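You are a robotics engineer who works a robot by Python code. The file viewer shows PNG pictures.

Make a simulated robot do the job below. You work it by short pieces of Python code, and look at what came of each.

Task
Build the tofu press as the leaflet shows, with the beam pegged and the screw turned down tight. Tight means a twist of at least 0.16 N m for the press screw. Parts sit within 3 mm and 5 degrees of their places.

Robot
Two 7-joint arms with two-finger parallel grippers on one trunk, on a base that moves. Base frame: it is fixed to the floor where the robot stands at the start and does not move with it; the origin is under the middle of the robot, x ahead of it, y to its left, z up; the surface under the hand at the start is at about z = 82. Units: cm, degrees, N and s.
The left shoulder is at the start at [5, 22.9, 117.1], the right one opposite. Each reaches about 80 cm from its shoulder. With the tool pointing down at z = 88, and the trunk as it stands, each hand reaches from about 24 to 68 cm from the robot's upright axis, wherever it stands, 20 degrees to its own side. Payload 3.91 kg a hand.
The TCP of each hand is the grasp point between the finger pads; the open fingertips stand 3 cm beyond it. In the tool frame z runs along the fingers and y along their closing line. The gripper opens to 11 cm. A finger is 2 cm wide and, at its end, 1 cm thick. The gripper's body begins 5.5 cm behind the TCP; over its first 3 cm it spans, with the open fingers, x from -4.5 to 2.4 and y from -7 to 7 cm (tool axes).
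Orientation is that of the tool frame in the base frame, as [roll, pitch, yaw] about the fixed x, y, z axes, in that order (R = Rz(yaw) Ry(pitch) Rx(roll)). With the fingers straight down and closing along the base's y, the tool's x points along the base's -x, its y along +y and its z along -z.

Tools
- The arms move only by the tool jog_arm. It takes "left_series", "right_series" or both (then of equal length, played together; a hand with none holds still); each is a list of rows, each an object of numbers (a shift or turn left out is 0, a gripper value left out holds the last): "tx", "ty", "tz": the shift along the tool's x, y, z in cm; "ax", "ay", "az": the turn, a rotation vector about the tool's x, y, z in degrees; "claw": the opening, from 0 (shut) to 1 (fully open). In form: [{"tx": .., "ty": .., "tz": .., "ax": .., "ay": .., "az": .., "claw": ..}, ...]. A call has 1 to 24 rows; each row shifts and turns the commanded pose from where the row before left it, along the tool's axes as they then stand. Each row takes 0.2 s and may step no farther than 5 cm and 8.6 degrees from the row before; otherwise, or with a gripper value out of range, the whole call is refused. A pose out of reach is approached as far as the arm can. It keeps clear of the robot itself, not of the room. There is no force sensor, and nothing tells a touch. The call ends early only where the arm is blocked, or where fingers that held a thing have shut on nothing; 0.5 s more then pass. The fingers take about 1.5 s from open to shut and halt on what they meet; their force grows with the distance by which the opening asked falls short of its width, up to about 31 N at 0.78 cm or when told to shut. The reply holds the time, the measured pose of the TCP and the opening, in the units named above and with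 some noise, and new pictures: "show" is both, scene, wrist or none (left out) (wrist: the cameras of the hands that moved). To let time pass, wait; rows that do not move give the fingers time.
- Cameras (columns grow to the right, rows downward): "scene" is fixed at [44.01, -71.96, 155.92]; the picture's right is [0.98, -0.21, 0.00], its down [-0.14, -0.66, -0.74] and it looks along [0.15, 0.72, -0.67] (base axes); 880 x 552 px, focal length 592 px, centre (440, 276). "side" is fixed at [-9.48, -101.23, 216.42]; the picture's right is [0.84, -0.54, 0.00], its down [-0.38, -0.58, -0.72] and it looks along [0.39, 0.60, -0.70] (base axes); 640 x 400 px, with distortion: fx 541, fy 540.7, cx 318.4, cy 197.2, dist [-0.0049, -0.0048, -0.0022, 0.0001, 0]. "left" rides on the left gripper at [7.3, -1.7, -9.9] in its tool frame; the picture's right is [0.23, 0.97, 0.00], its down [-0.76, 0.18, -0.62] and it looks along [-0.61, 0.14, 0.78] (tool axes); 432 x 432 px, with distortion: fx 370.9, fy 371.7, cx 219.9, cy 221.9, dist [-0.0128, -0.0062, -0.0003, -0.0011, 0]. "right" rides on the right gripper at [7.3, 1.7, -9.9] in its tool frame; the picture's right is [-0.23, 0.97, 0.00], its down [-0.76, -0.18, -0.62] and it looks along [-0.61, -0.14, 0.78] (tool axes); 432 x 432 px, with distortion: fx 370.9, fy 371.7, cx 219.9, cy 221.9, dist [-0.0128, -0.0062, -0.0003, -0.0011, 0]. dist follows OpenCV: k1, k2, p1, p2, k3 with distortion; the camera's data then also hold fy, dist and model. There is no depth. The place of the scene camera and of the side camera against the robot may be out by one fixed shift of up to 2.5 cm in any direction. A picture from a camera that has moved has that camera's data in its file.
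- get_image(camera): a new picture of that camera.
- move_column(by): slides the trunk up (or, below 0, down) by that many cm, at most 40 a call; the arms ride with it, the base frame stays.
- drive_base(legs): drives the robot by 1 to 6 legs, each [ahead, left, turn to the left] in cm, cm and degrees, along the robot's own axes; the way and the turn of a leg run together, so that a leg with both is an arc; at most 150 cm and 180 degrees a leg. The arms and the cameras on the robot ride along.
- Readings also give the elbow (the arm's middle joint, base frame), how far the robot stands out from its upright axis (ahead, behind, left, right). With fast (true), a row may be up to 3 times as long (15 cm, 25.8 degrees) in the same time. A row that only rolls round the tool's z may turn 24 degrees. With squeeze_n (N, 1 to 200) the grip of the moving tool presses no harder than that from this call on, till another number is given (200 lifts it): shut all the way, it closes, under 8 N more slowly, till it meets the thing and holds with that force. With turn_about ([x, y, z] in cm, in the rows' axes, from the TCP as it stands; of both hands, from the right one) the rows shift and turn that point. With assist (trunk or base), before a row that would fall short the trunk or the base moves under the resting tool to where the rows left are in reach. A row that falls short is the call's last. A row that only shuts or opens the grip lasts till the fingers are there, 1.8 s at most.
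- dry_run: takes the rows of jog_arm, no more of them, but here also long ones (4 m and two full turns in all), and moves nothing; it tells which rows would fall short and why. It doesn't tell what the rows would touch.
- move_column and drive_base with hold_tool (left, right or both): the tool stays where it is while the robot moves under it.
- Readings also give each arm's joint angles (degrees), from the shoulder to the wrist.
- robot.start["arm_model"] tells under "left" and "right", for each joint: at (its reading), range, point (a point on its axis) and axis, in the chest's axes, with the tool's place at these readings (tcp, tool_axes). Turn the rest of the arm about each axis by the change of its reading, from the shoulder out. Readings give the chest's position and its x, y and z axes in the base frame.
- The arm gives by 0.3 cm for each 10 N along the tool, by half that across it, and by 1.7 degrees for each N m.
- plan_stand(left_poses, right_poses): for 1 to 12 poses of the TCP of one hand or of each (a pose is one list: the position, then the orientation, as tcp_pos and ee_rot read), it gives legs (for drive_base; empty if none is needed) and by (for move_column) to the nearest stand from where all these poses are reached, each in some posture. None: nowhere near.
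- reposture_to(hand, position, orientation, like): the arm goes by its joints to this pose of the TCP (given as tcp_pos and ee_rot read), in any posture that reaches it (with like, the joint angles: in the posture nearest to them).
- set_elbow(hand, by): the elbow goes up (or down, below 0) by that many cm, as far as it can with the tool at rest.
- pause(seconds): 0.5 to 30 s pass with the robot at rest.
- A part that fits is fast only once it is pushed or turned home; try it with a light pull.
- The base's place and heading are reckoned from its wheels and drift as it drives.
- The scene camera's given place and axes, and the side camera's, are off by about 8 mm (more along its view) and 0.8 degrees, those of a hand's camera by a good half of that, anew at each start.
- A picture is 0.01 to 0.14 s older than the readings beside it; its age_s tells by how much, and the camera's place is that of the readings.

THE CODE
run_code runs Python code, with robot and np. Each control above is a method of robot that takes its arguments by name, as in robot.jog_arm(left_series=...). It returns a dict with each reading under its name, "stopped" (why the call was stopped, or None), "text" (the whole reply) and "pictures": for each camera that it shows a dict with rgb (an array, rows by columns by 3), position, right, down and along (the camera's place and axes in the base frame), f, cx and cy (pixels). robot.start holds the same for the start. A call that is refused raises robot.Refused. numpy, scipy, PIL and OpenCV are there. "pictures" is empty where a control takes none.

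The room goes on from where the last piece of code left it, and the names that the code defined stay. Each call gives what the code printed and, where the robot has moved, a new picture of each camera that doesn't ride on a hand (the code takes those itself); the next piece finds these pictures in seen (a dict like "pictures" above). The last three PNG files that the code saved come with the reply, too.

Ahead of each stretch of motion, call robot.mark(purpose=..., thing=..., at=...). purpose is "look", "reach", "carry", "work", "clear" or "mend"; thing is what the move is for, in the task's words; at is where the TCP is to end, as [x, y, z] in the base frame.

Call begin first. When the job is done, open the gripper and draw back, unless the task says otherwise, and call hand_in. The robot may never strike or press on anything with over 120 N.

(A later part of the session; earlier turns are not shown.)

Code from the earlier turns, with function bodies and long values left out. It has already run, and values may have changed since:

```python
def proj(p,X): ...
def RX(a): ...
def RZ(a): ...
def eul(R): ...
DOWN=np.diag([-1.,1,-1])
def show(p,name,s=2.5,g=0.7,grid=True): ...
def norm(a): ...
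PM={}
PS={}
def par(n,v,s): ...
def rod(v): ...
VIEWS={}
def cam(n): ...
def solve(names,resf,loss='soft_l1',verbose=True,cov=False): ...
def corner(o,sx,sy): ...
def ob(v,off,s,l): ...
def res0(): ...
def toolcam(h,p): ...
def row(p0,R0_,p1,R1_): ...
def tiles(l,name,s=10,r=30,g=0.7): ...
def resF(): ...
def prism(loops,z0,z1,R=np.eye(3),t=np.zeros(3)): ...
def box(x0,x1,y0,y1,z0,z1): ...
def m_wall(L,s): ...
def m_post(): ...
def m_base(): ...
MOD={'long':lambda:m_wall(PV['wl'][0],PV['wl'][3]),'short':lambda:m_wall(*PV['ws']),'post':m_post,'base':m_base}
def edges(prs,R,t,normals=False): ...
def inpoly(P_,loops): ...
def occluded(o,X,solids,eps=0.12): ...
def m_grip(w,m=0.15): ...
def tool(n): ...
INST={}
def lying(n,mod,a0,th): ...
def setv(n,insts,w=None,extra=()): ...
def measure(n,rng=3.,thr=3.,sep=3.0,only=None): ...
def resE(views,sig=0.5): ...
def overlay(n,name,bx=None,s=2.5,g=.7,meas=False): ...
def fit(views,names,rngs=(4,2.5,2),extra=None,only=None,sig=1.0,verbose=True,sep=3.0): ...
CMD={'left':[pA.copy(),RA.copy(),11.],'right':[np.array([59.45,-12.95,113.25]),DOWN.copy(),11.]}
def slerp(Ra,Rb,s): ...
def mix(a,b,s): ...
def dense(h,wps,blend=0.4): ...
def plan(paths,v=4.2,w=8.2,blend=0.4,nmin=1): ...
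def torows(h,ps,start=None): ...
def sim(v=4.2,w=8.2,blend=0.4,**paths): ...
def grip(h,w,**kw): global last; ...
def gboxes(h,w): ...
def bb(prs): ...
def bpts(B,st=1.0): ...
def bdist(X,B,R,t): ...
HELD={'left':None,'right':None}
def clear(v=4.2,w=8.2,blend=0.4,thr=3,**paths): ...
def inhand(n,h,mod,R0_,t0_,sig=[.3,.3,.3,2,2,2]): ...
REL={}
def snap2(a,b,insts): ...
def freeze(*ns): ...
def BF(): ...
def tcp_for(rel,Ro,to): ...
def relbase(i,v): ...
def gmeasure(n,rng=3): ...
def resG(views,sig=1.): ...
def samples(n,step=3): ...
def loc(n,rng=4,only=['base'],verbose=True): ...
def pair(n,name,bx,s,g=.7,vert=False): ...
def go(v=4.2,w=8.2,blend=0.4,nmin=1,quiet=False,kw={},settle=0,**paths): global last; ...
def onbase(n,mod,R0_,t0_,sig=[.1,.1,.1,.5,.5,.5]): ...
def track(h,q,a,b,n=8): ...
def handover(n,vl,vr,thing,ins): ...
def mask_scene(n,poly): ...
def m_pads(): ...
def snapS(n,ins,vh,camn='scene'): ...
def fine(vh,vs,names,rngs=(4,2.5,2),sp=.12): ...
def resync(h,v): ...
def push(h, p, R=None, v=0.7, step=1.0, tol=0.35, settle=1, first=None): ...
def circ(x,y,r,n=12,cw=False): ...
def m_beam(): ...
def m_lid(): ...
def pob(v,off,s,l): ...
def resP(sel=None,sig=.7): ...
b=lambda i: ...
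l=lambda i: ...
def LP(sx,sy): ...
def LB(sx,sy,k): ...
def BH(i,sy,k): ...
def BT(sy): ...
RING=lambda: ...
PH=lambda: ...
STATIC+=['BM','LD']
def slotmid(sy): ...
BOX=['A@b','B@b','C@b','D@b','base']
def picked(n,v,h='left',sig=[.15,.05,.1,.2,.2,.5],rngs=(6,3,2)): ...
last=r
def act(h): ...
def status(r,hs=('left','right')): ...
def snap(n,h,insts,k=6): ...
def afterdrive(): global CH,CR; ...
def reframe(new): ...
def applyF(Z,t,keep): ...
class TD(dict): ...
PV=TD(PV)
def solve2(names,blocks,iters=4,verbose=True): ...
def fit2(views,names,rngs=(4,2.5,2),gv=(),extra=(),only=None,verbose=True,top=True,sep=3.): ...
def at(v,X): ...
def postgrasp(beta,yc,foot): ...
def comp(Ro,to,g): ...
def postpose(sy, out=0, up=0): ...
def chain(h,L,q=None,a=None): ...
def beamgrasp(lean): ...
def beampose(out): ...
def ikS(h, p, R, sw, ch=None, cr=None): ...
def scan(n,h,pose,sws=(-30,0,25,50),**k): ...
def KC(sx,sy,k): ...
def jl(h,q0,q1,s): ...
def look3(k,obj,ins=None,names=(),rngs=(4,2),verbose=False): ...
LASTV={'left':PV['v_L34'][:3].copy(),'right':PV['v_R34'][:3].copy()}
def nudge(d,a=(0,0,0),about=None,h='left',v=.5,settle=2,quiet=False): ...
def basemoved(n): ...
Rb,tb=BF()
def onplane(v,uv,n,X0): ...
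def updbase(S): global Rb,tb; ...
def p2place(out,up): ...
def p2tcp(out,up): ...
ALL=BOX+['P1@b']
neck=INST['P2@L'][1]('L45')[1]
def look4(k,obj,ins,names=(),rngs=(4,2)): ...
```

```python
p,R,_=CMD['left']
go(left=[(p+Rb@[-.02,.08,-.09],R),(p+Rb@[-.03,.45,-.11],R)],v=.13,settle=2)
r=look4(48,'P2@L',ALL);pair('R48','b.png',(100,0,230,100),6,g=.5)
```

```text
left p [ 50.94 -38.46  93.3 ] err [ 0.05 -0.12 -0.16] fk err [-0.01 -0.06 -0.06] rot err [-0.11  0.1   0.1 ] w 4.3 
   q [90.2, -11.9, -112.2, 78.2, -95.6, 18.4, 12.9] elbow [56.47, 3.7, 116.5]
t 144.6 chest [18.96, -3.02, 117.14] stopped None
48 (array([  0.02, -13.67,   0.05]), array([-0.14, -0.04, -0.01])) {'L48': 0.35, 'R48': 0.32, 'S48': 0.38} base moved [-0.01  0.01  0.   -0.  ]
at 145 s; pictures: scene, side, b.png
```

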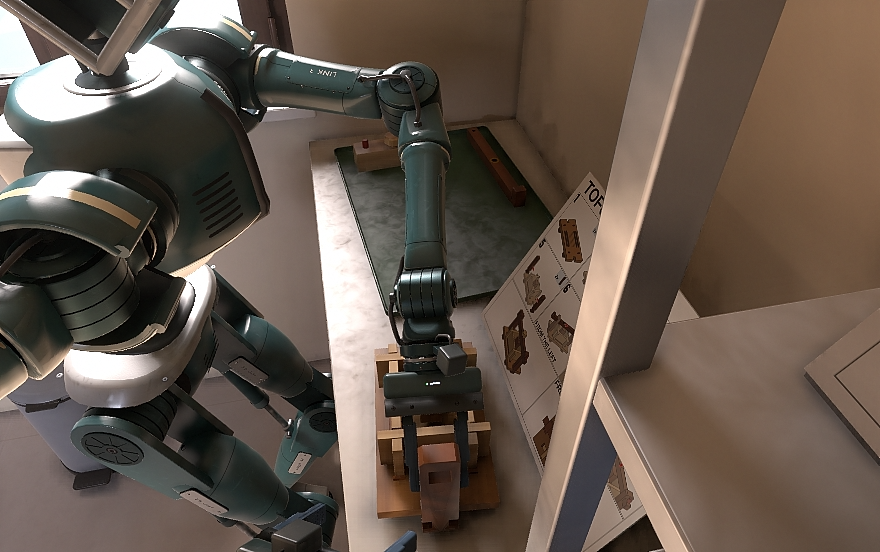

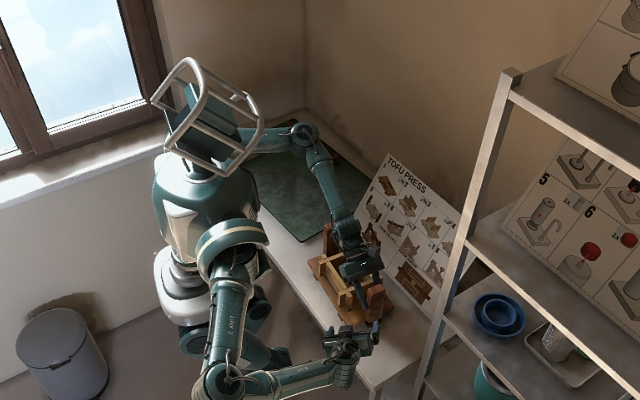

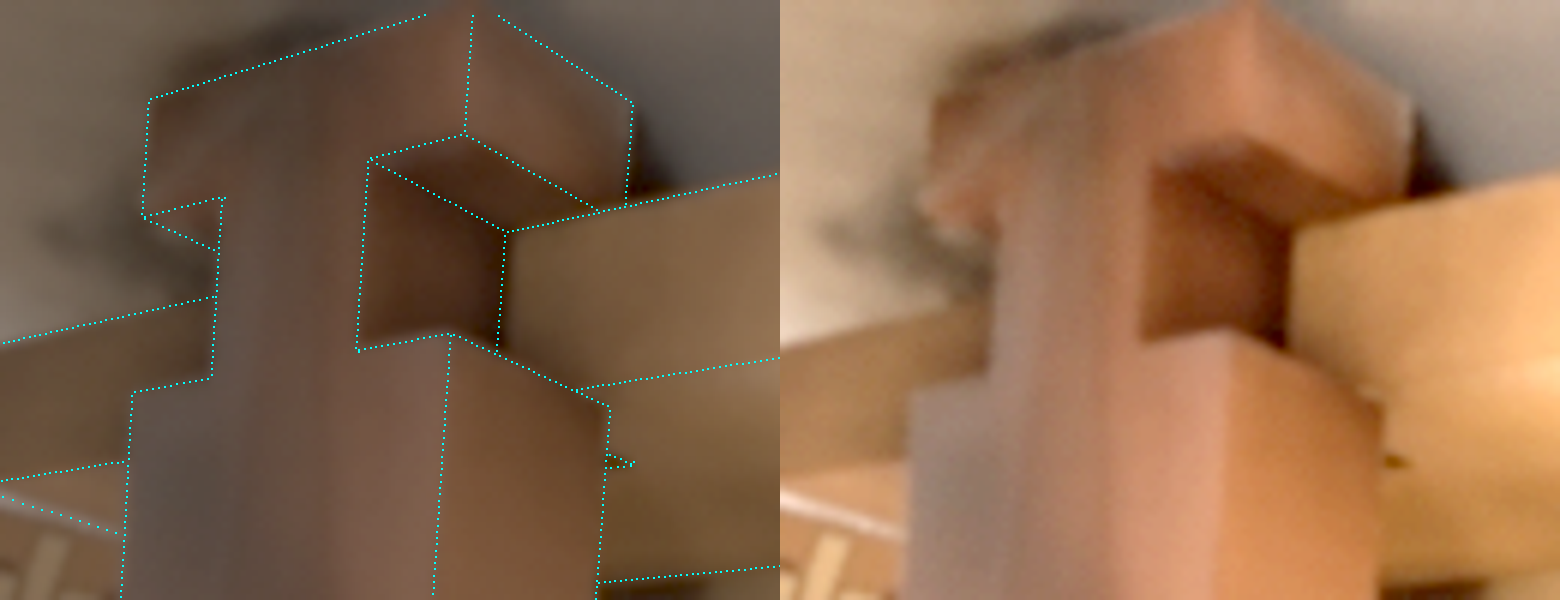

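```python
nudge([0,1.86,0.01],v=.45,settle=2)
r=look4(49,'P2@L',ALL,names=['P2@L']);pair('R49','b.png',(100,0,260,300),3.5,g=.5);print(PV['P2@L'])
```

```text
left p [ 51.2  -36.65  93.24] err [ 0.09 -0.15 -0.23] fk err [ 0.   -0.08 -0.12] rot err [-0.41  0.14  0.1 ] w 4.3 
   q [90.9, -8.6, -112.8, 82.7, -100.2, 17.5, 17.1] elbow [57.14, 5.53, 116.81]
t 146.3 chest [18.96, -3.06, 117.14] stopped None
49 (array([ -0.01, -11.94,   0.08]), array([-0.48,  0.16, -0.02])) {'L49': 0.24, 'R49': 0.28, 'S49': 0.39} base moved [0.   0.02 0.   0.02]
[-0.07  0.03  0.16 -0.13 -0.07 -0.31]
at 146 s; pictures: scene, side, b.png
```

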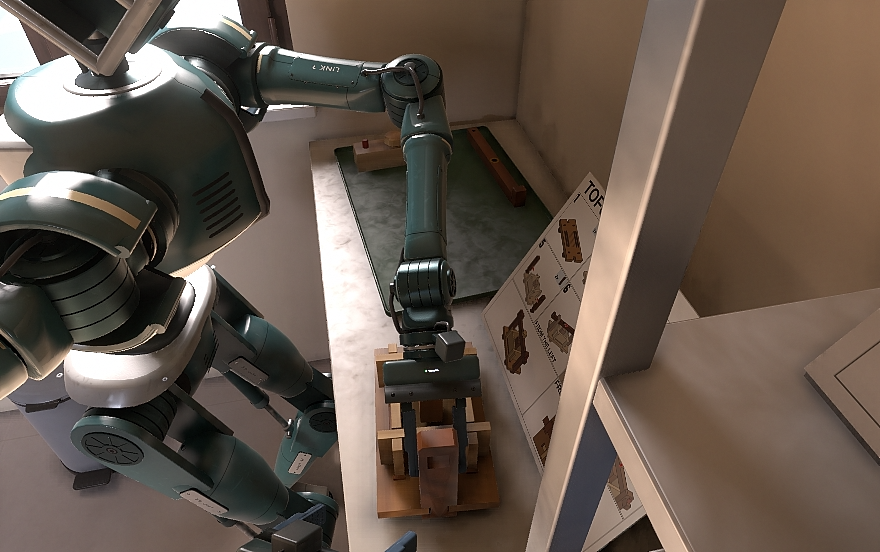

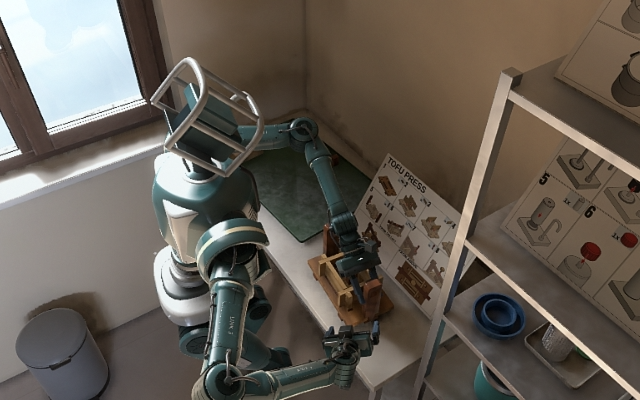

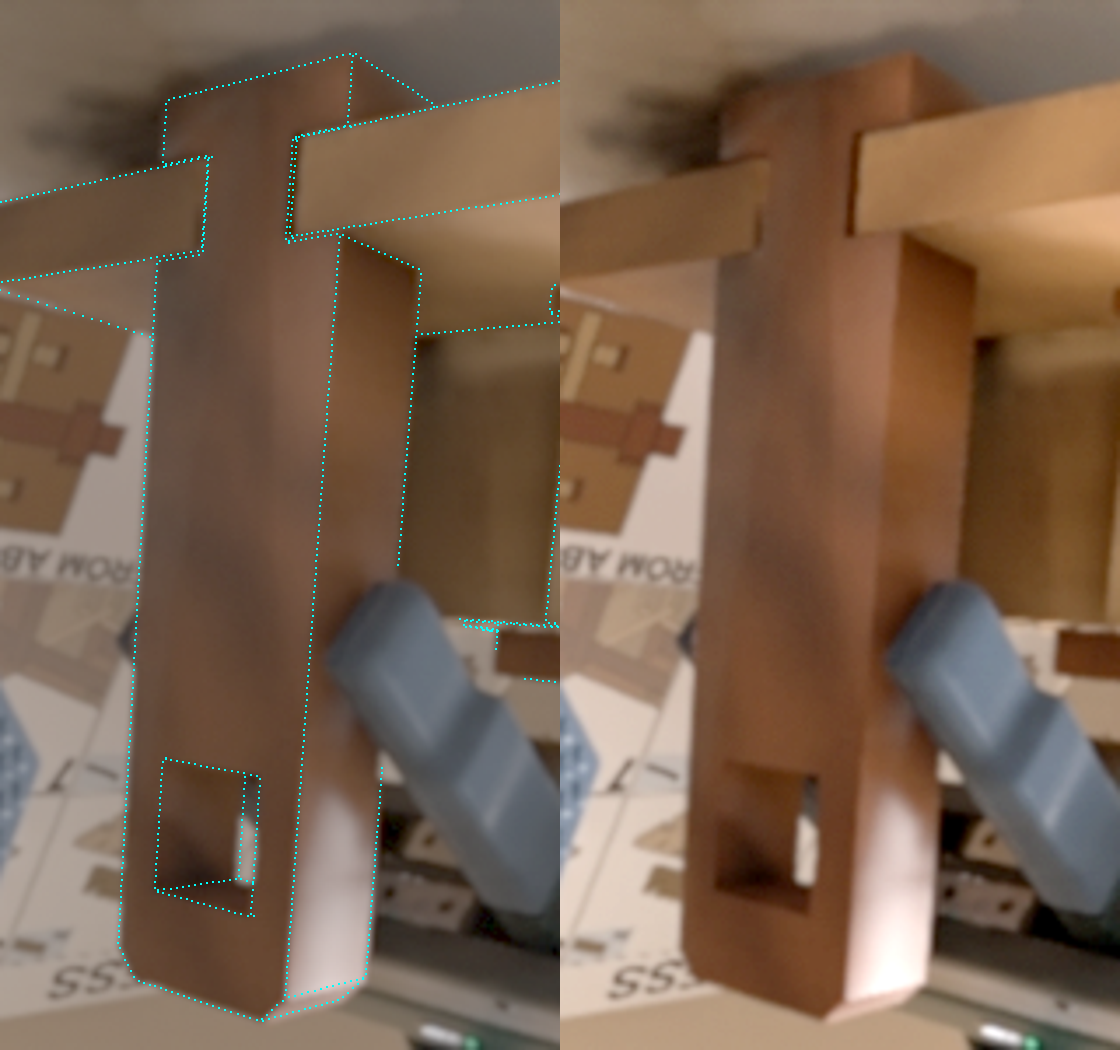

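```python
R,t=INST['P2@L'][1]('L49');onbase('P2@b','post',Rb.T@R,Rb.T@(t-tb),[.1,.1,.05,1,1,1]);STATIC.append('P2@b');HELD['left']=None;ALL=BOX+['P1@b','P2@b']
Rw,tw=INST['BM'][1](None);T=[]
for n,v in VIEWS.items():
    if v['cam'] in('left','right'):
        c=cam(n);o=np.array(c['position'])
        for nm,X in(('tip',[14.5,0,0]),('mid',[0,0,1]),('head',[-14,0,1])):
            Xw=tw+Rw@X;uv=proj(c,Xw)
            if (Xw-o)@c['along']>.7*np.linalg.norm(Xw-o) and 10<uv[0]<422 and 10<uv[1]<270: print(n,nm,uv.round(0),round(np.linalg.norm(Xw-o)));T.append((n,nm,Xw))
```

```text
L1 head [195. 267.] 58
R13 tip [402. 133.] 76
R13 mid [367. 172.] 63
R13 head [317. 218.] 53
R13b tip [417. 150.] 71
R13b mid [381. 194.] 59
R13b head [327. 248.] 49
R18 tip [413. 108.] 76
R18 mid [374. 151.] 65
R18 head [322. 200.] 55
R18b mid [389. 172.] 60
R18b head [333. 229.] 51
L21 mid [ 58. 199.] 23
R23 tip [414. 108.] 76
R23 mid [376. 150.] 65
R23 head [323. 200.] 55
R23b mid [389. 171.] 60
R23b head [332. 227.] 50
L26 head [130. 206.] 29
R33 tip [357. 166.] 115
R33 mid [329. 165.] 102
R33 head [296. 159.] 91
R34 tip [356. 167.] 115
R34 mid [328. 165.] 102
R34 head [295. 159.] 91
R35 tip [356. 167.] 115
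R35 mid [328. 165.] 102
R35 head [295. 159.] 91
R36 tip [356. 166.] 114
R36 mid [328. 165.] 102
R36 head [295. 159.] 90
R37 tip [356. 167.] 115
R37 mid [328. 165.] 102
R37 head [295. 159.] 91
R38 tip [355. 167.] 115
R38 mid [327. 165.] 102
R38 head [295. 159.] 91
R39 tip [355. 167.] 115
R39 mid [327. 165.] 102
R39 head [295. 159.] 91
R40 tip [355. 167.] 114
R40 mid [327. 165.] 102
R40 head [295. 159.] 90
R41 tip [356. 167.] 115
R41 mid [328. 165.] 102
R41 head [295. 159.] 91
R42 tip [355. 167.] 115
R42 mid [327. 165.] 102
R42 head [295. 159.] 91
R45 tip [355. 166.] 114
R45 mid [327. 165.] 102
R45 head [295. 159.] 90
R46 tip [355. 166.] 114
R46 mid [327. 165.] 102
R46 head [295. 159.] 90
R47 tip [356. 166.] 115
R47 mid [328. 165.] 102
R47 head [295. 159.] 91
R48 tip [356. 166.] 114
R48 mid [328. 165.] 102
R48 head [295. 159.] 90
R49 tip [356. 166.] 115
R49 mid [328. 165.] 102
R49 head [295. 159.] 91
at 146 s; pictures: none, as the robot has not moved
```

```python
show(VIEWS['L21']['p'],'a.png',2.3)
tiles([at('L21',tw+[0,0,1]),at('L26',tw+Rw@[-14,0,1]),at('R13',tw+Rw@[14,0,0]),at('S42',tw+Rw@[12,0,0]),at('S42',tw+Rw@[-11,0,0]),at('S42',np.array([55.5,44,87]))],'b.png',s=7,r=34)
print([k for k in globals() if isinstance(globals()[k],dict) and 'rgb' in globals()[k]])
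Xb=np.array([55.5,44,88.])
for n,v in VIEWS.items():
    if v['cam'] in('left','right'):
        c=cam(n);o=np.array(c['position']);uv=proj(c,Xb)
        if (Xb-o)@c['along']>.7*np.linalg.norm(Xb-o) and -30<uv[0]<460 and -30<uv[1]<300 and np.linalg.norm(Xb-o)<80: print(n,uv.round(0),round(np.linalg.norm(Xb-o)))
```

```text
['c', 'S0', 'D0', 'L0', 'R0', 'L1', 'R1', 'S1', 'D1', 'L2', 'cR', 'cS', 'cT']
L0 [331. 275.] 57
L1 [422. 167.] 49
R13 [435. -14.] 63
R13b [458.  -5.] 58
at 146 s; pictures: a.png, b.png
```

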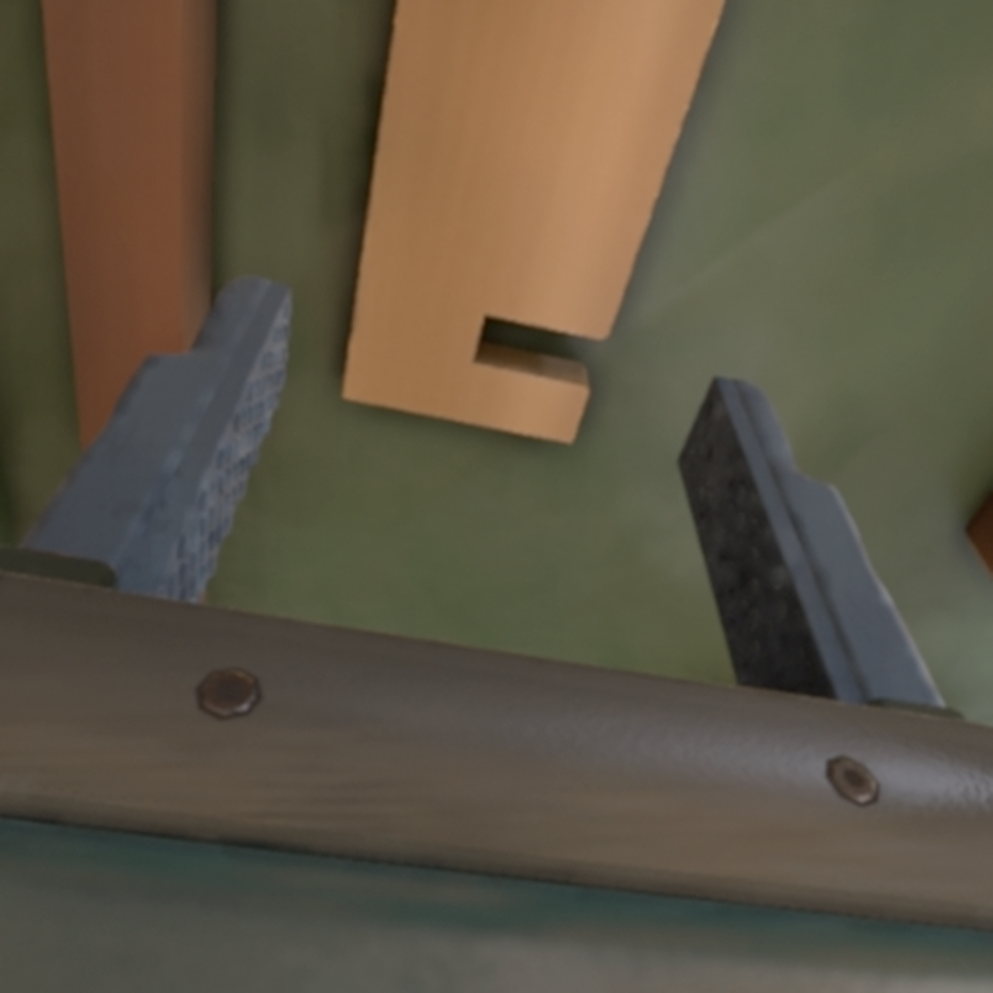

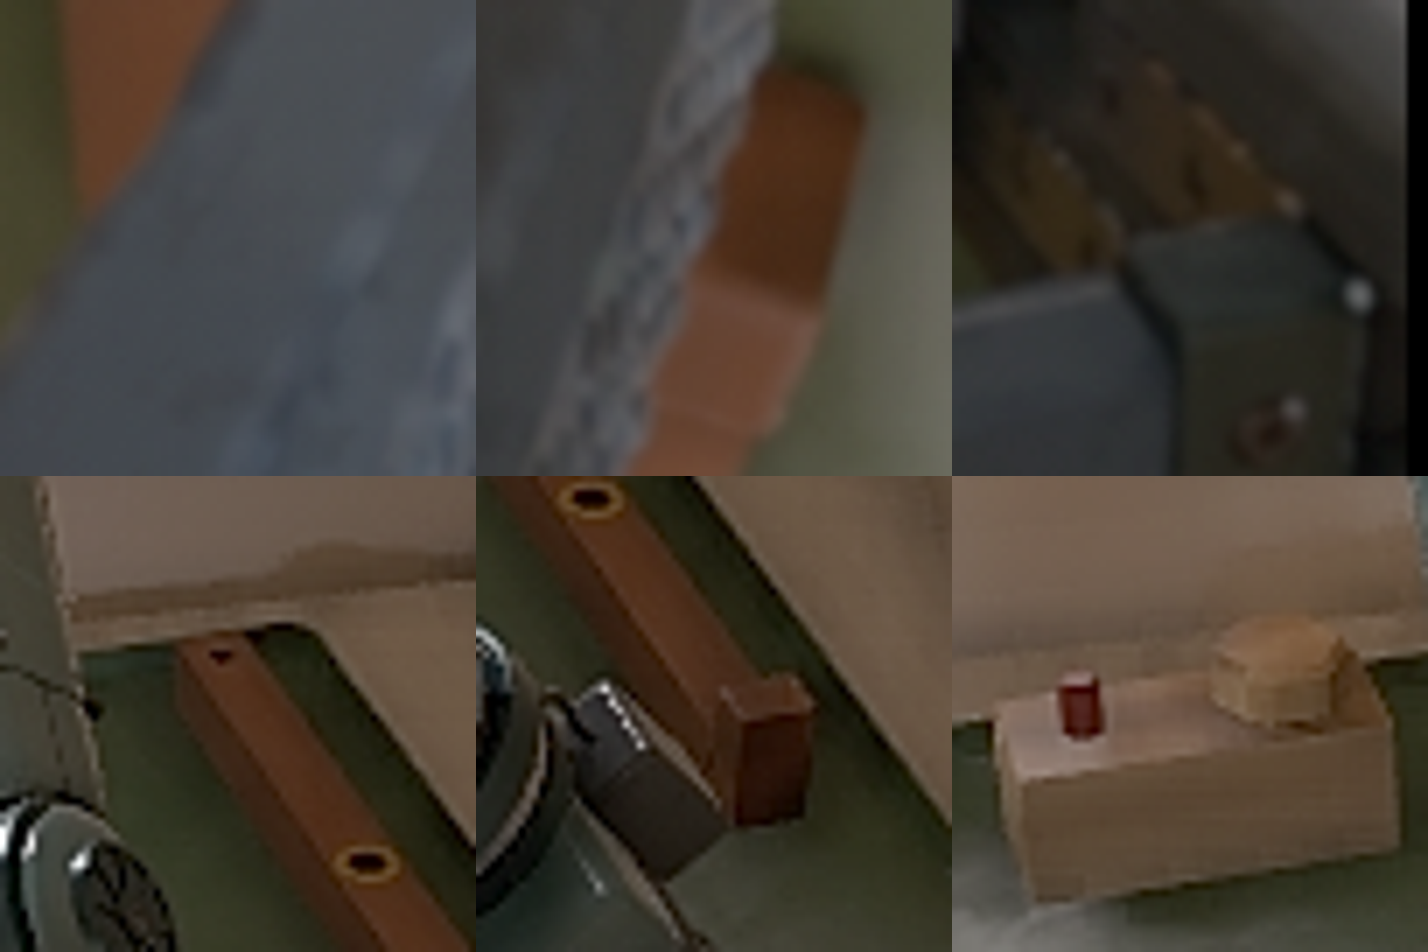

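```python
gB=(np.array([-14.3,0,2.2]),np.array([[1,0,0],[0,-1,0],[0,0,-1.]]).T)
pg,Rg=comp(Rw,tw,gB);print(pg,eul(Rg));pe,Re=comp(*beampose(0),gB);ps_,_=comp(*beampose(29.3),gB);print(pe,ps_,eul(Re))
for n,P in(('pick',(pg,Rg)),('start',(ps_,Re)),('end',(pe,Re)),('pick2',(pg,RZ(180)@Rg)),('start2',(ps_,RZ(180)@Re)),('end2',(pe,RZ(180)@Re))): scan(n,'left',P,sws=(-20,0,20,40))
print(last['left_joint angles'])
```

```text
[80.77 21.71 85.84] [180.     0.    94.77]
[ 54.01 -12.65  97.63] [57.47 16.45 97.63] [-180.      0.    -96.79]
pick  |-20: [  59   44  -57   65 -114   89  122] m=26 |0: [ 73  48 -85  65 -97  79 125] m=36 |20: [  89   46 -113   65  -81   68  125] m=34 |40: [ 100   40 -138   65  -62   58  121] m=9
start  |-20: [ 44  64 -39 131 -99 108 -27] m=7 |0: [ 89  73 -89 131 -91  90 -26] m=13 |20: [ 134   64 -141  131  -83   71  -27] m=6 |40: [ 149   48 -163  131  -73   53  -31] m=-16
end  |-20: [  74   11  -75  106 -103  106    6] m=9 |0: [ 90  13 -90 106 -91  90   8] m=25 |20: [ 105   11 -106  106  -79   73    7] m=34 |40: [ 120    5 -121  106  -64   58    1] m=26
pick2  |-20: [  59   44  -57   65 -114   89  -58] m=26 |0: [ 73  48 -85  65 -97  79 -55] m=36 |20: [  89   46 -113   65  -81   68  -55] m=34 |40: [ 100   40 -138   65  -62   58  -59] m=9
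start2  |-20: [ 44  64 -39 131 -99 108 153] m=7 |0: [ 89  73 -89 131 -91  90 154] m=13 |20: [ 134   64 -141  131  -83   71  153] m=6 |40: [ 149   48 -163  131  -73   53  149] m=-16
end2  |-20: [  74   11  -75  106 -103  106 -174] m=-2 |0: [  90   13  -90  106  -91   90 -172] m=0 |20: [ 105   11 -106  106  -79   73 -173] m=-1 |40: [ 120    5 -121  106  -64   58 -179] m=-7
[90.9, -8.6, -112.8, 82.7, -100.2, 17.5, 17.1]
at 146 s; pictures: none, as the robot has not moved
```

```python
p0,R0_,_=CMD['left'];w0=CMD['left'][2];CMD['left'][2]=6.2
D83=RZ(83.2)@DOWN
path=[(p0-R0_[:,2]*5.5+[0,0,.5],R0_,6.4),(np.array([54.5,-22,108.]),RZ(25)@slerp(R0_,D83,.6),6.4),(np.array([63,-3,108.]),RZ(105)@D83,6),(pg+[-2,-3,13],RZ(180)@D83,5.2),(pg+[0,0,6.5],Rg,5.)]
sim(left=path,w=8.5);clear(left=path+[(pg,Rg,4.6)],thr=6);CMD['left'][2]=w0
```

```text
rows 27
left end [ 100.   47. -120.   69.  -75.   72.  125.] min [  93.   -5. -122.   69. -101.   19.   19.] max [ 122.   47. -103.  104.  -66.   78.  125.] err 0.0 elbow [ 55.06  34.54 120.22]
every row is in reach
clearance {('left', 'A@b'): (1.67, '1/58'), ('left', 'B@b'): (1.71, '1/58'), ('left', 'C@b'): (2.65, '1/58'), ('left', 'LD@b'): (1.86, '1/58'), ('left', 'P1@b'): (4.73, '1/58'), ('left', 'P2@b'): (0.85, '1/58'), ('left', 'wallB'): (3.85, '56/58'), ('left', 'BM'): (1.12, '58/58'), ('left', 'tray'): (0.39, '58/58')}
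at 146 s; pictures: scene, side
```

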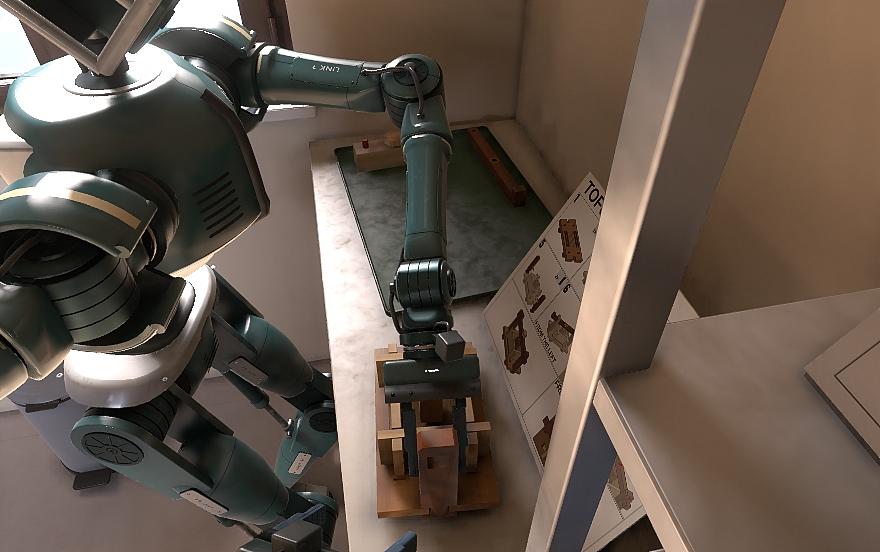

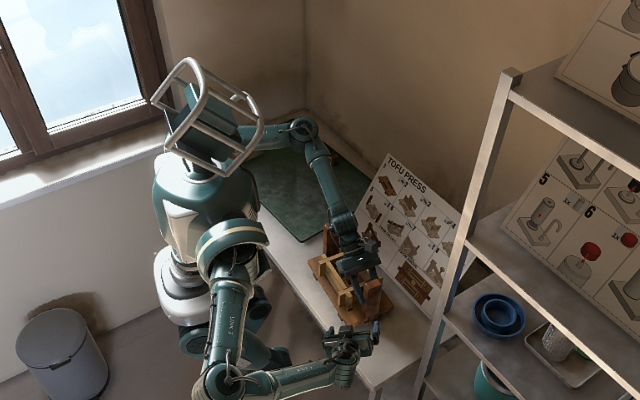

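```python
robot.mark(purpose='clear',thing='right post',at=path[0][0].tolist())
grip('left',6.2)
robot.mark(purpose='reach',thing='beam',at=pg.tolist())
print(plan(dict(left=path),4.2,10)[1])
go(left=path,w=10,settle=1,kw=dict(fast=True))
snap('L50','left',['BM']);overlay('L50','a.png',s=2.3)
snap('S50','scene',ALL+['BM'],8);snap('R50','right',ALL);PV['v_R50'][:3]=LASTV['right'];PS['v_R50'][:3]=.15
print(basemoved('S50'));fit2(['S50','R50'],['P1@b','P2@b','v_R50'],rngs=(4,2),top=False,only=ALL);print(relbase('P1@b','S50'),relbase('P2@b','S50'))
overlay('R50','b.png',s=2.3)
```

```text
left p [ 51.12 -36.57  93.16] err [ 0.01 -0.07 -0.31] fk err [ 0.04  0.02 -0.09] rot err [ 0.18  0.   -0.02] w 6.23 
   q [91.2, -8.6, -112.8, 82.8, -99.5, 18.0, 16.7] elbow [57.26, 5.65, 116.88]
t 147.1 chest [18.97, -3.03, 117.14] stopped None
24
left p [80.82 21.56 92.02] err [ 0.05 -0.15 -0.32] fk err [ 0.05 -0.11 -0.3 ] rot err [-0.1  -0.01 -0.07] w 5.02 
   q [100.9, 46.5, -121.8, 69.2, -73.7, 70.7, 124.8] elbow [55.2, 34.06, 120.34]
t 153.6 chest [18.93, -2.99, 117.2] stopped None
[0.01 0.03 0.   0.03]
P1@b [-0.05  0.01  0.02  0.02  0.06  0.32] +- [0.05 0.08 0.03 0.43 0.27 0.56]
P2@b [ 0.03  0.01 -0.    0.57 -0.08 -0.11] +- [0.02 0.03 0.02 0.13 0.14 0.18]
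v_R50 [ 0.04 -0.1   0.04 -0.04  0.04  0.16] +- [0.02 0.02 0.02 0.04 0.04 0.03]
{'S50': (621, 0.32), 'R50': (932, 0.3)}
(array([-0.01, 11.92,  0.07]), array([0.13, 0.13, 0.68])) (array([  0.02, -11.93,   0.08]), array([ 0.09,  0.08, -0.13]))
at 154 s; pictures: scene, side, a.png, b.png
```

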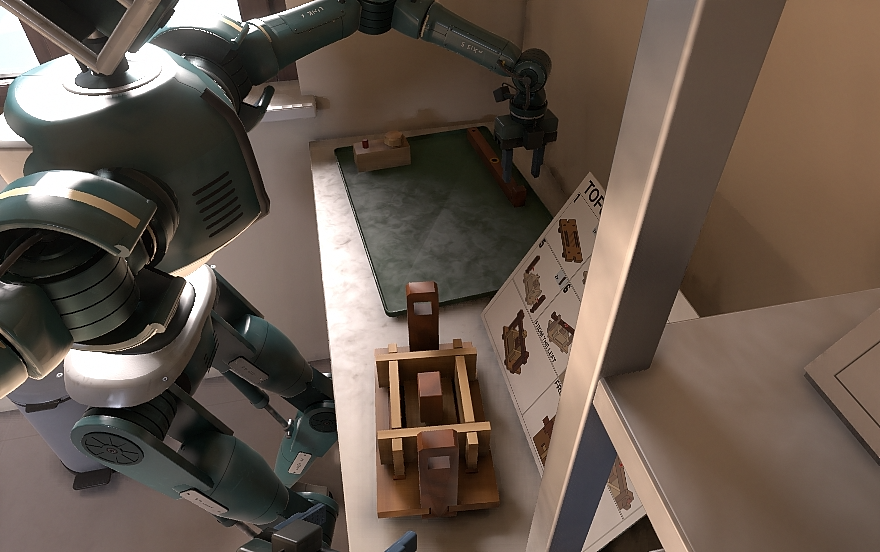

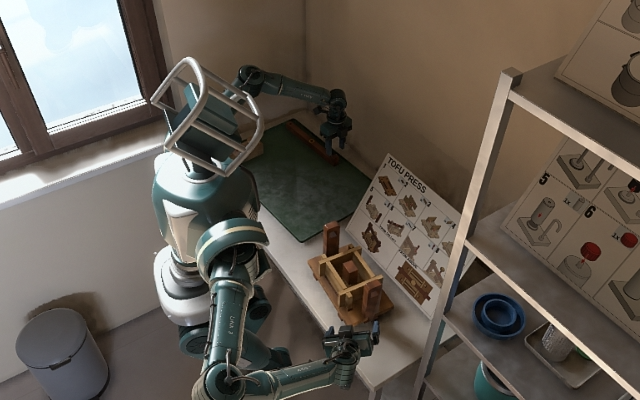

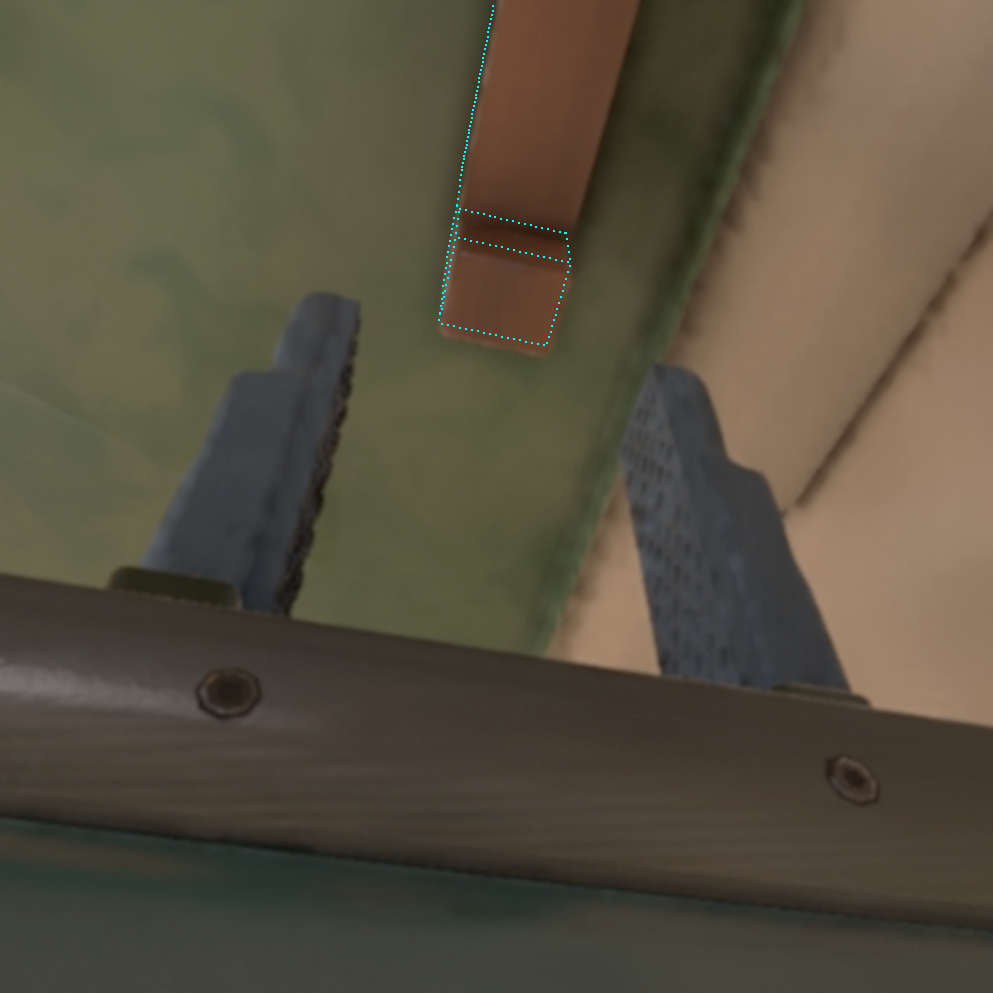

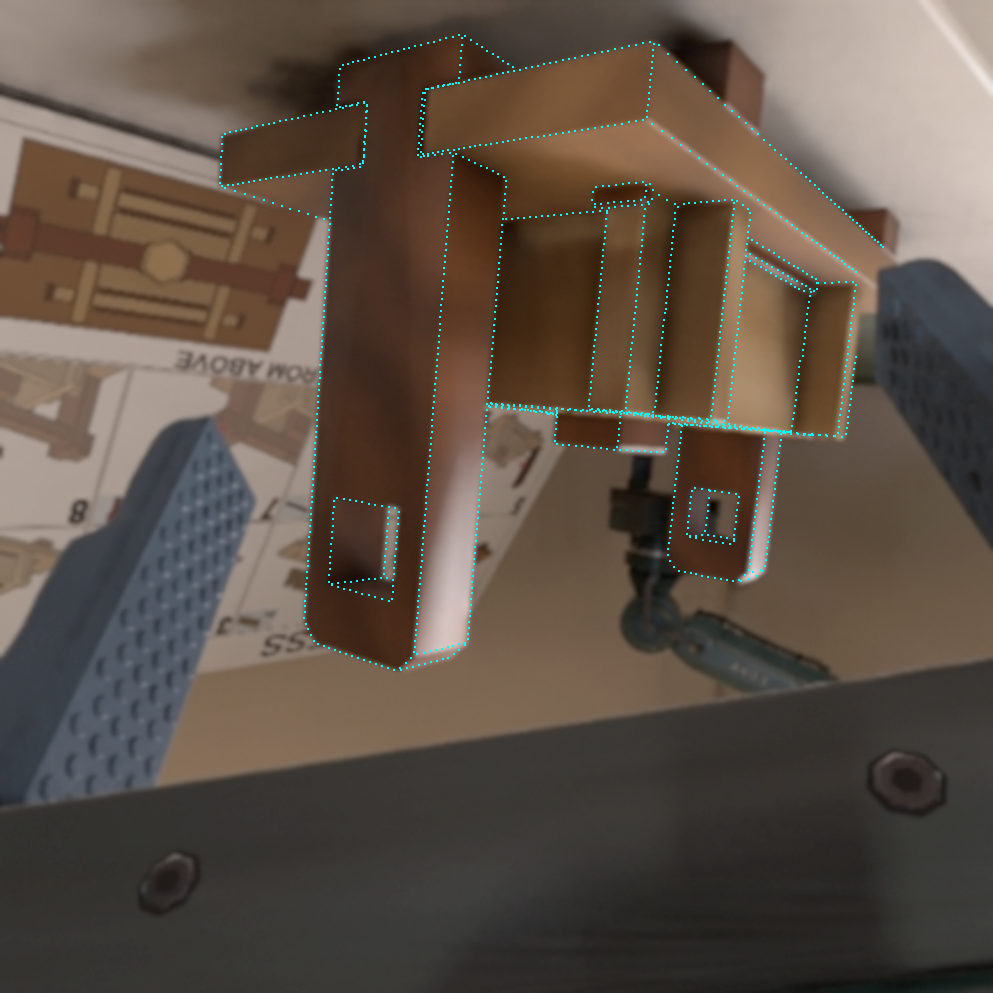

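```python
def m_beam():
    w,h,tp,hi,ho,hh,hw,ph=PV['bm']
    return [prism([[(-ho,-h/2),(tp,-h/2),(tp,h/2),(-hi,h/2),(-hi,h/2+hh),(-ho,h/2+hh)]],-w/2,w/2,RX(90))]
MOD['beam']=m_beam
par('bm',[2.4,2.4,15.44,13.07,14.87,1.55,2.4,14.06],[.03,.02,.15,.05,.15,.15,.01,.1])
PV['BM'][1]-=.22;PV['BM'][0]+=.08;PM['BM']=PV['BM'].copy();PS['BM']=np.array([.3,.3,.3])
fit2(['L50'],['BM','bm','v_L50'],rngs=(5,3,2),top=False);pair('L50','a.png',(170,0,300,170),5)
Rw,tw=INST['BM'][1](None);gB=(np.array([-14.25,0,2.2]),gB[1]);pg,Rg=comp(Rw,tw,gB);print(pg,eul(Rg))
```

```text
BM [79.69 35.74  4.74] +- [0.07 0.08 0.2 ]
bm [ 2.4   2.4  15.44 13.06 14.97  1.58  2.4  14.06] +- [0.02 0.02 0.15 0.05 0.05 0.07 0.01 0.1 ]
v_L50 [-0.  0. -0.  0. -0.  0.] +- [0.06 0.06 0.06 0.05 0.05 0.05]
{'L50': (118, 0.16)}
[80.86 21.53 85.85] [180.     0.    94.74]
at 154 s; pictures: a.png
```

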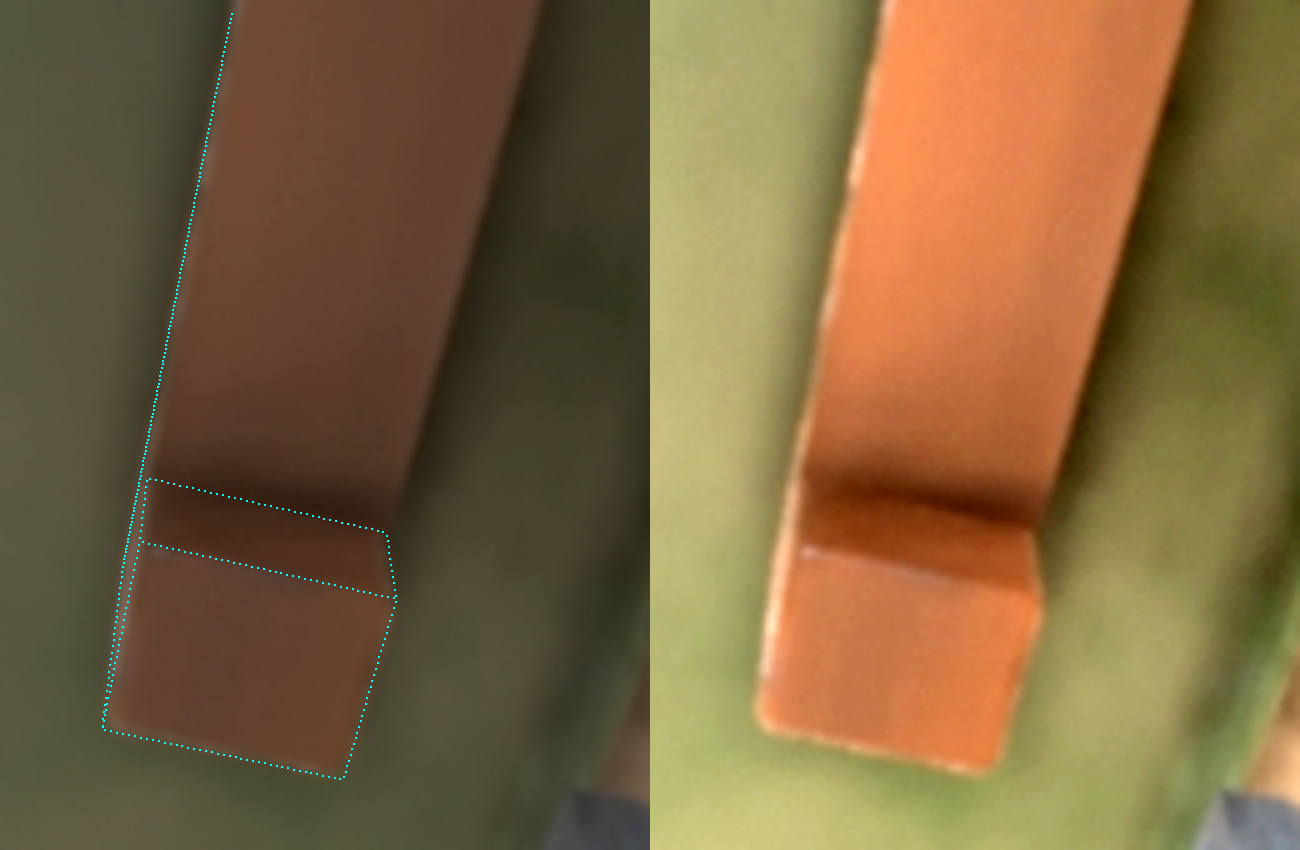

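```python
pg1=pg+[-.04,.06,.14]
robot.mark(purpose='reach',thing='beam',at=pg1.tolist())
go(left=[(pg1,Rg,4.2)],v=2.2,settle=1)
grip('left',0)
picked('BM','L51');overlay('L51','a.png',s=2.3);print(PV['BM@L'])
```

```text
left p [80.92 21.51 85.84] err [ 0.1  -0.08 -0.15] fk err [ 0.05 -0.01 -0.22] rot err [-0.11  0.09 -0.14] w 4.13 
   q [92.8, 44.0, -121.6, 64.6, -74.1, 64.5, 123.3] elbow [56.01, 33.03, 117.12]
t 155.0 chest [18.93, -2.99, 117.2] stopped None
left p [80.92 21.49 85.85] err [ 0.1  -0.1  -0.14] fk err [ 0.05 -0.01 -0.22] rot err [-0.11  0.09 -0.14] w 2.35 
   q [92.8, 44.0, -121.6, 64.6, -74.1, 64.5, 123.3] elbow [56.01, 33.03, 117.12]
t 155.5 chest [18.93, -2.99, 117.2] stopped None
BM@L [-0.03  0.    0.17  0.02  0.18 -0.16] +- [0.04 0.05 0.07 0.2  0.17 0.42]
{'L51': (54, 0.32)}
('beam', array([[ 1.  , -0.01, -0.01],
       [-0.01, -1.  , -0.  ],
       [-0.01,  0.  , -1.  ]]), array([14.22,  0.  ,  2.29]))
[-0.03  0.    0.17  0.02  0.18 -0.16]
at 156 s; pictures: scene, side, a.png
```

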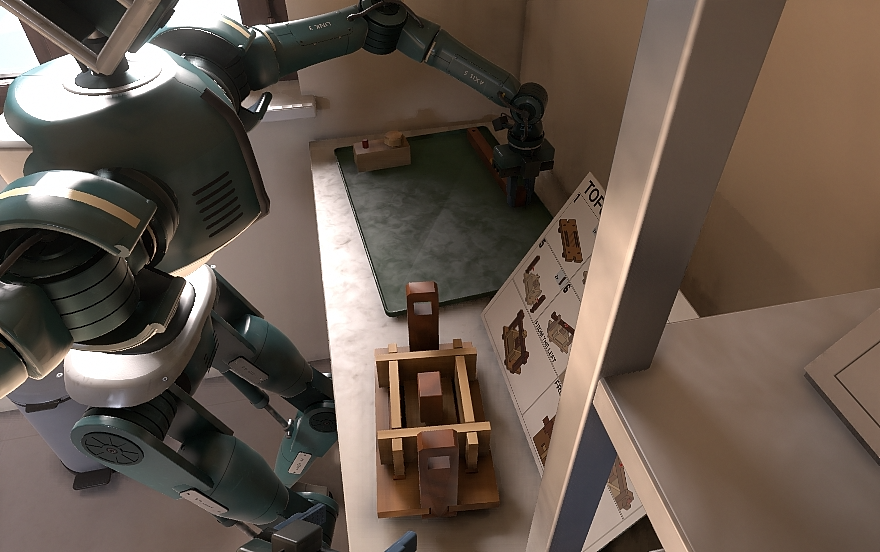

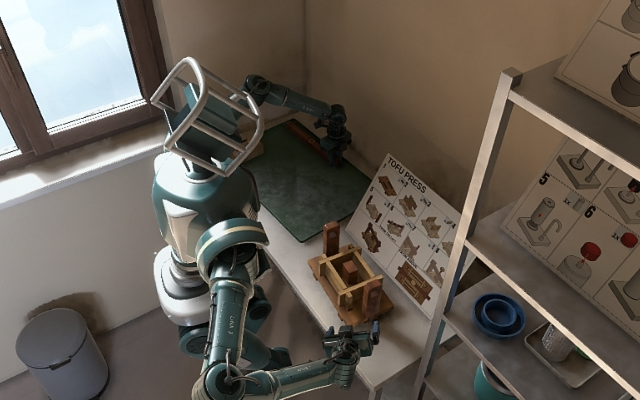

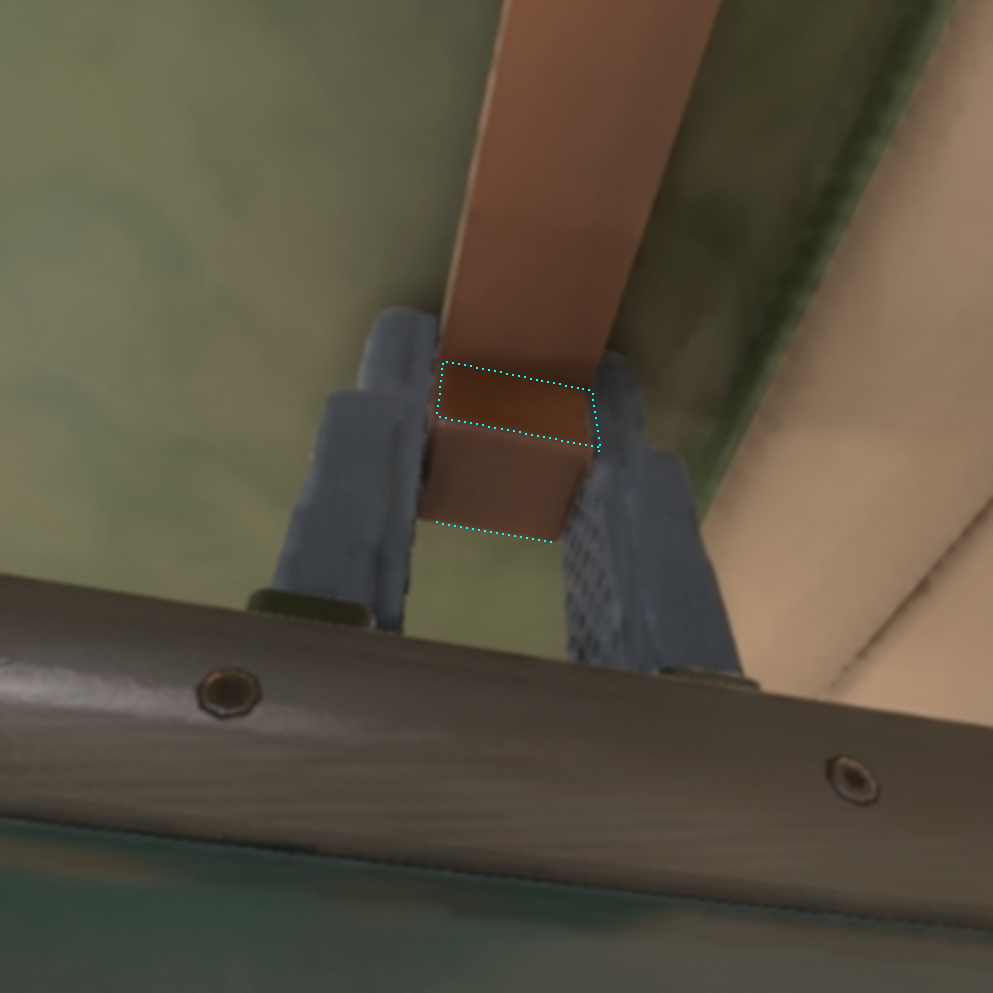

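```python
def _samples0(n,step=3):
    v=VIEWS[n];c=cam(n);o=c['position'];sol=[(MOD[INST[i][0]](),*INST[i][1](n)) for i in v['insts']]
    occs=sol+v['extra']+([(m_grip(v['w']),*tool(n))] if v['w'] is not None else [])
    out=[]
    for k,(prs,R,t) in enumerate(sol):
        E,N=edges(prs,R,t,True);U=proj(c,E)
        f=np.einsum('ijk,ik->ij',N,o-E.mean(1))>0
        smooth=np.einsum('ik,ik->i',N[:,0],N[:,1])>0.85;dp=(E-o)@c['along'];cs=dp/np.linalg.norm(E-o,axis=2)
        ok=np.where(smooth,f[:,0]!=f[:,1],f.any(1))&(dp.max(1)>1)
        for j in np.where(ok)[0]:
            Lp=min(np.linalg.norm(U[j,1]-U[j,0]),900) if cs[j].min()>.5 else min(900,np.linalg.norm(E[j,1]-E[j,0])*371/np.linalg.norm(E[j]-o,axis=1).min());m=max(1,int(Lp/step))
            for s in (np.arange(m)+.5)/m: out.append((k,j,s,*(E[j,0]*(1-s)+E[j,1]*s),*(E[j,1]-E[j,0]),min(s,1-s)*Lp))
    a=np.array(out);X=a[:,3:6];a=a[(X-o)@c['along']>.6*np.linalg.norm(X-o,axis=1)]
    X=a[:,3:6];uv=proj(c,X);d=proj(c,X+1e-3*a[:,6:9])-uv;d/=np.linalg.norm(d,axis=1,keepdims=True)+1e-12
    H,W=v['p']['rgb'].shape[:2]
    ok=(uv[:,0]>2)&(uv[:,1]>2)&(uv[:,0]<W-3)&(uv[:,1]<H-3)
    ok[ok]=~occluded(o,X[ok],occs)
    return a[ok],uv[ok],d[ok]
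def inhand2(n,h,mod,R0_,t0_,c,sig):
    par(n,np.zeros(6),sig);c=np.array(c,float);t0_=np.array(t0_,float)
    def rel(): Q=rod(PV[n][3:]);return Q@R0_,c+Q@(t0_-c)+PV[n][:3]
    def f(v):
        Rt,pt=tool(v) if VIEWS[v]['cam']==h else VIEWS[v]['other']()
        R,t=rel();return Rt@R,pt+Rt@t
    INST[n]=(mod,f);REL[n]=rel
inhand2('BM@L','left','beam',np.diag([1.,-1,-1]),[14.25,0,2.15],[0,0,1.2],[.1,.05,.1,.2,.2,.3])
fit2(['L51'],['BM@L'],rngs=(6,3,2),top=False);overlay('L51','a.png',(130,0,340,260),s=3.5);HELD['left']=('beam',*REL['BM@L']())
p0,R0_,_=CMD['left'];ps_,Re=tcp_for(REL['BM@L'](),*beampose(30.5));print(ps_)
path1=[(p0+[-1,0,4],R0_),(np.array([68,21.,95]),RZ(-25)@R0_)]
path2=[(np.array([58.5,21,100.]),RZ(-65)@R0_),(np.array([57,21,102.]),RZ(-110)@R0_),(np.array([57.5,21,101.]),RZ(-165)@R0_),(ps_+[0,0,.3],Re)]
sim(left=path1+path2);clear(left=path1+path2,thr=8)
```

```text
BM@L [ 0.02 -0.    0.15 -0.1   0.17  0.11] +- [0.03 0.01 0.04 0.19 0.19 0.13]
{'L51': (141, 0.5)}
[57.6  17.6  97.73]
rows 26
left end [ 101.   74. -103.  131.  -89.   87.  -28.] min [  96.   46. -121.   69.  -89.   67.  -28.] max [ 113.   81. -102.  131.  -76.   93.  126.] err 0.0 elbow [ 44.91  44.76 118.71]
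every row is in reach
clearance {('left:held', 'tray'): (1.06, '1/50'), ('left:held', 'wallL'): (7.69, '1/50'), ('left', 'tray'): (1.56, '1/50'), ('left', 'wallB'): (4.06, '1/50'), ('left:held', 'wallB'): (4.61, '24/50'), ('left:held', 'leaflet'): (2.04, '41/50'), ('left:held', 'P1@b'): (2.04, '50/50'), ('left:held', 'B@b'): (7.88, '50/50'), ('left:held', 'A@b'): (7.86, '50/50')}
at 156 s; pictures: scene, side, a.png
```

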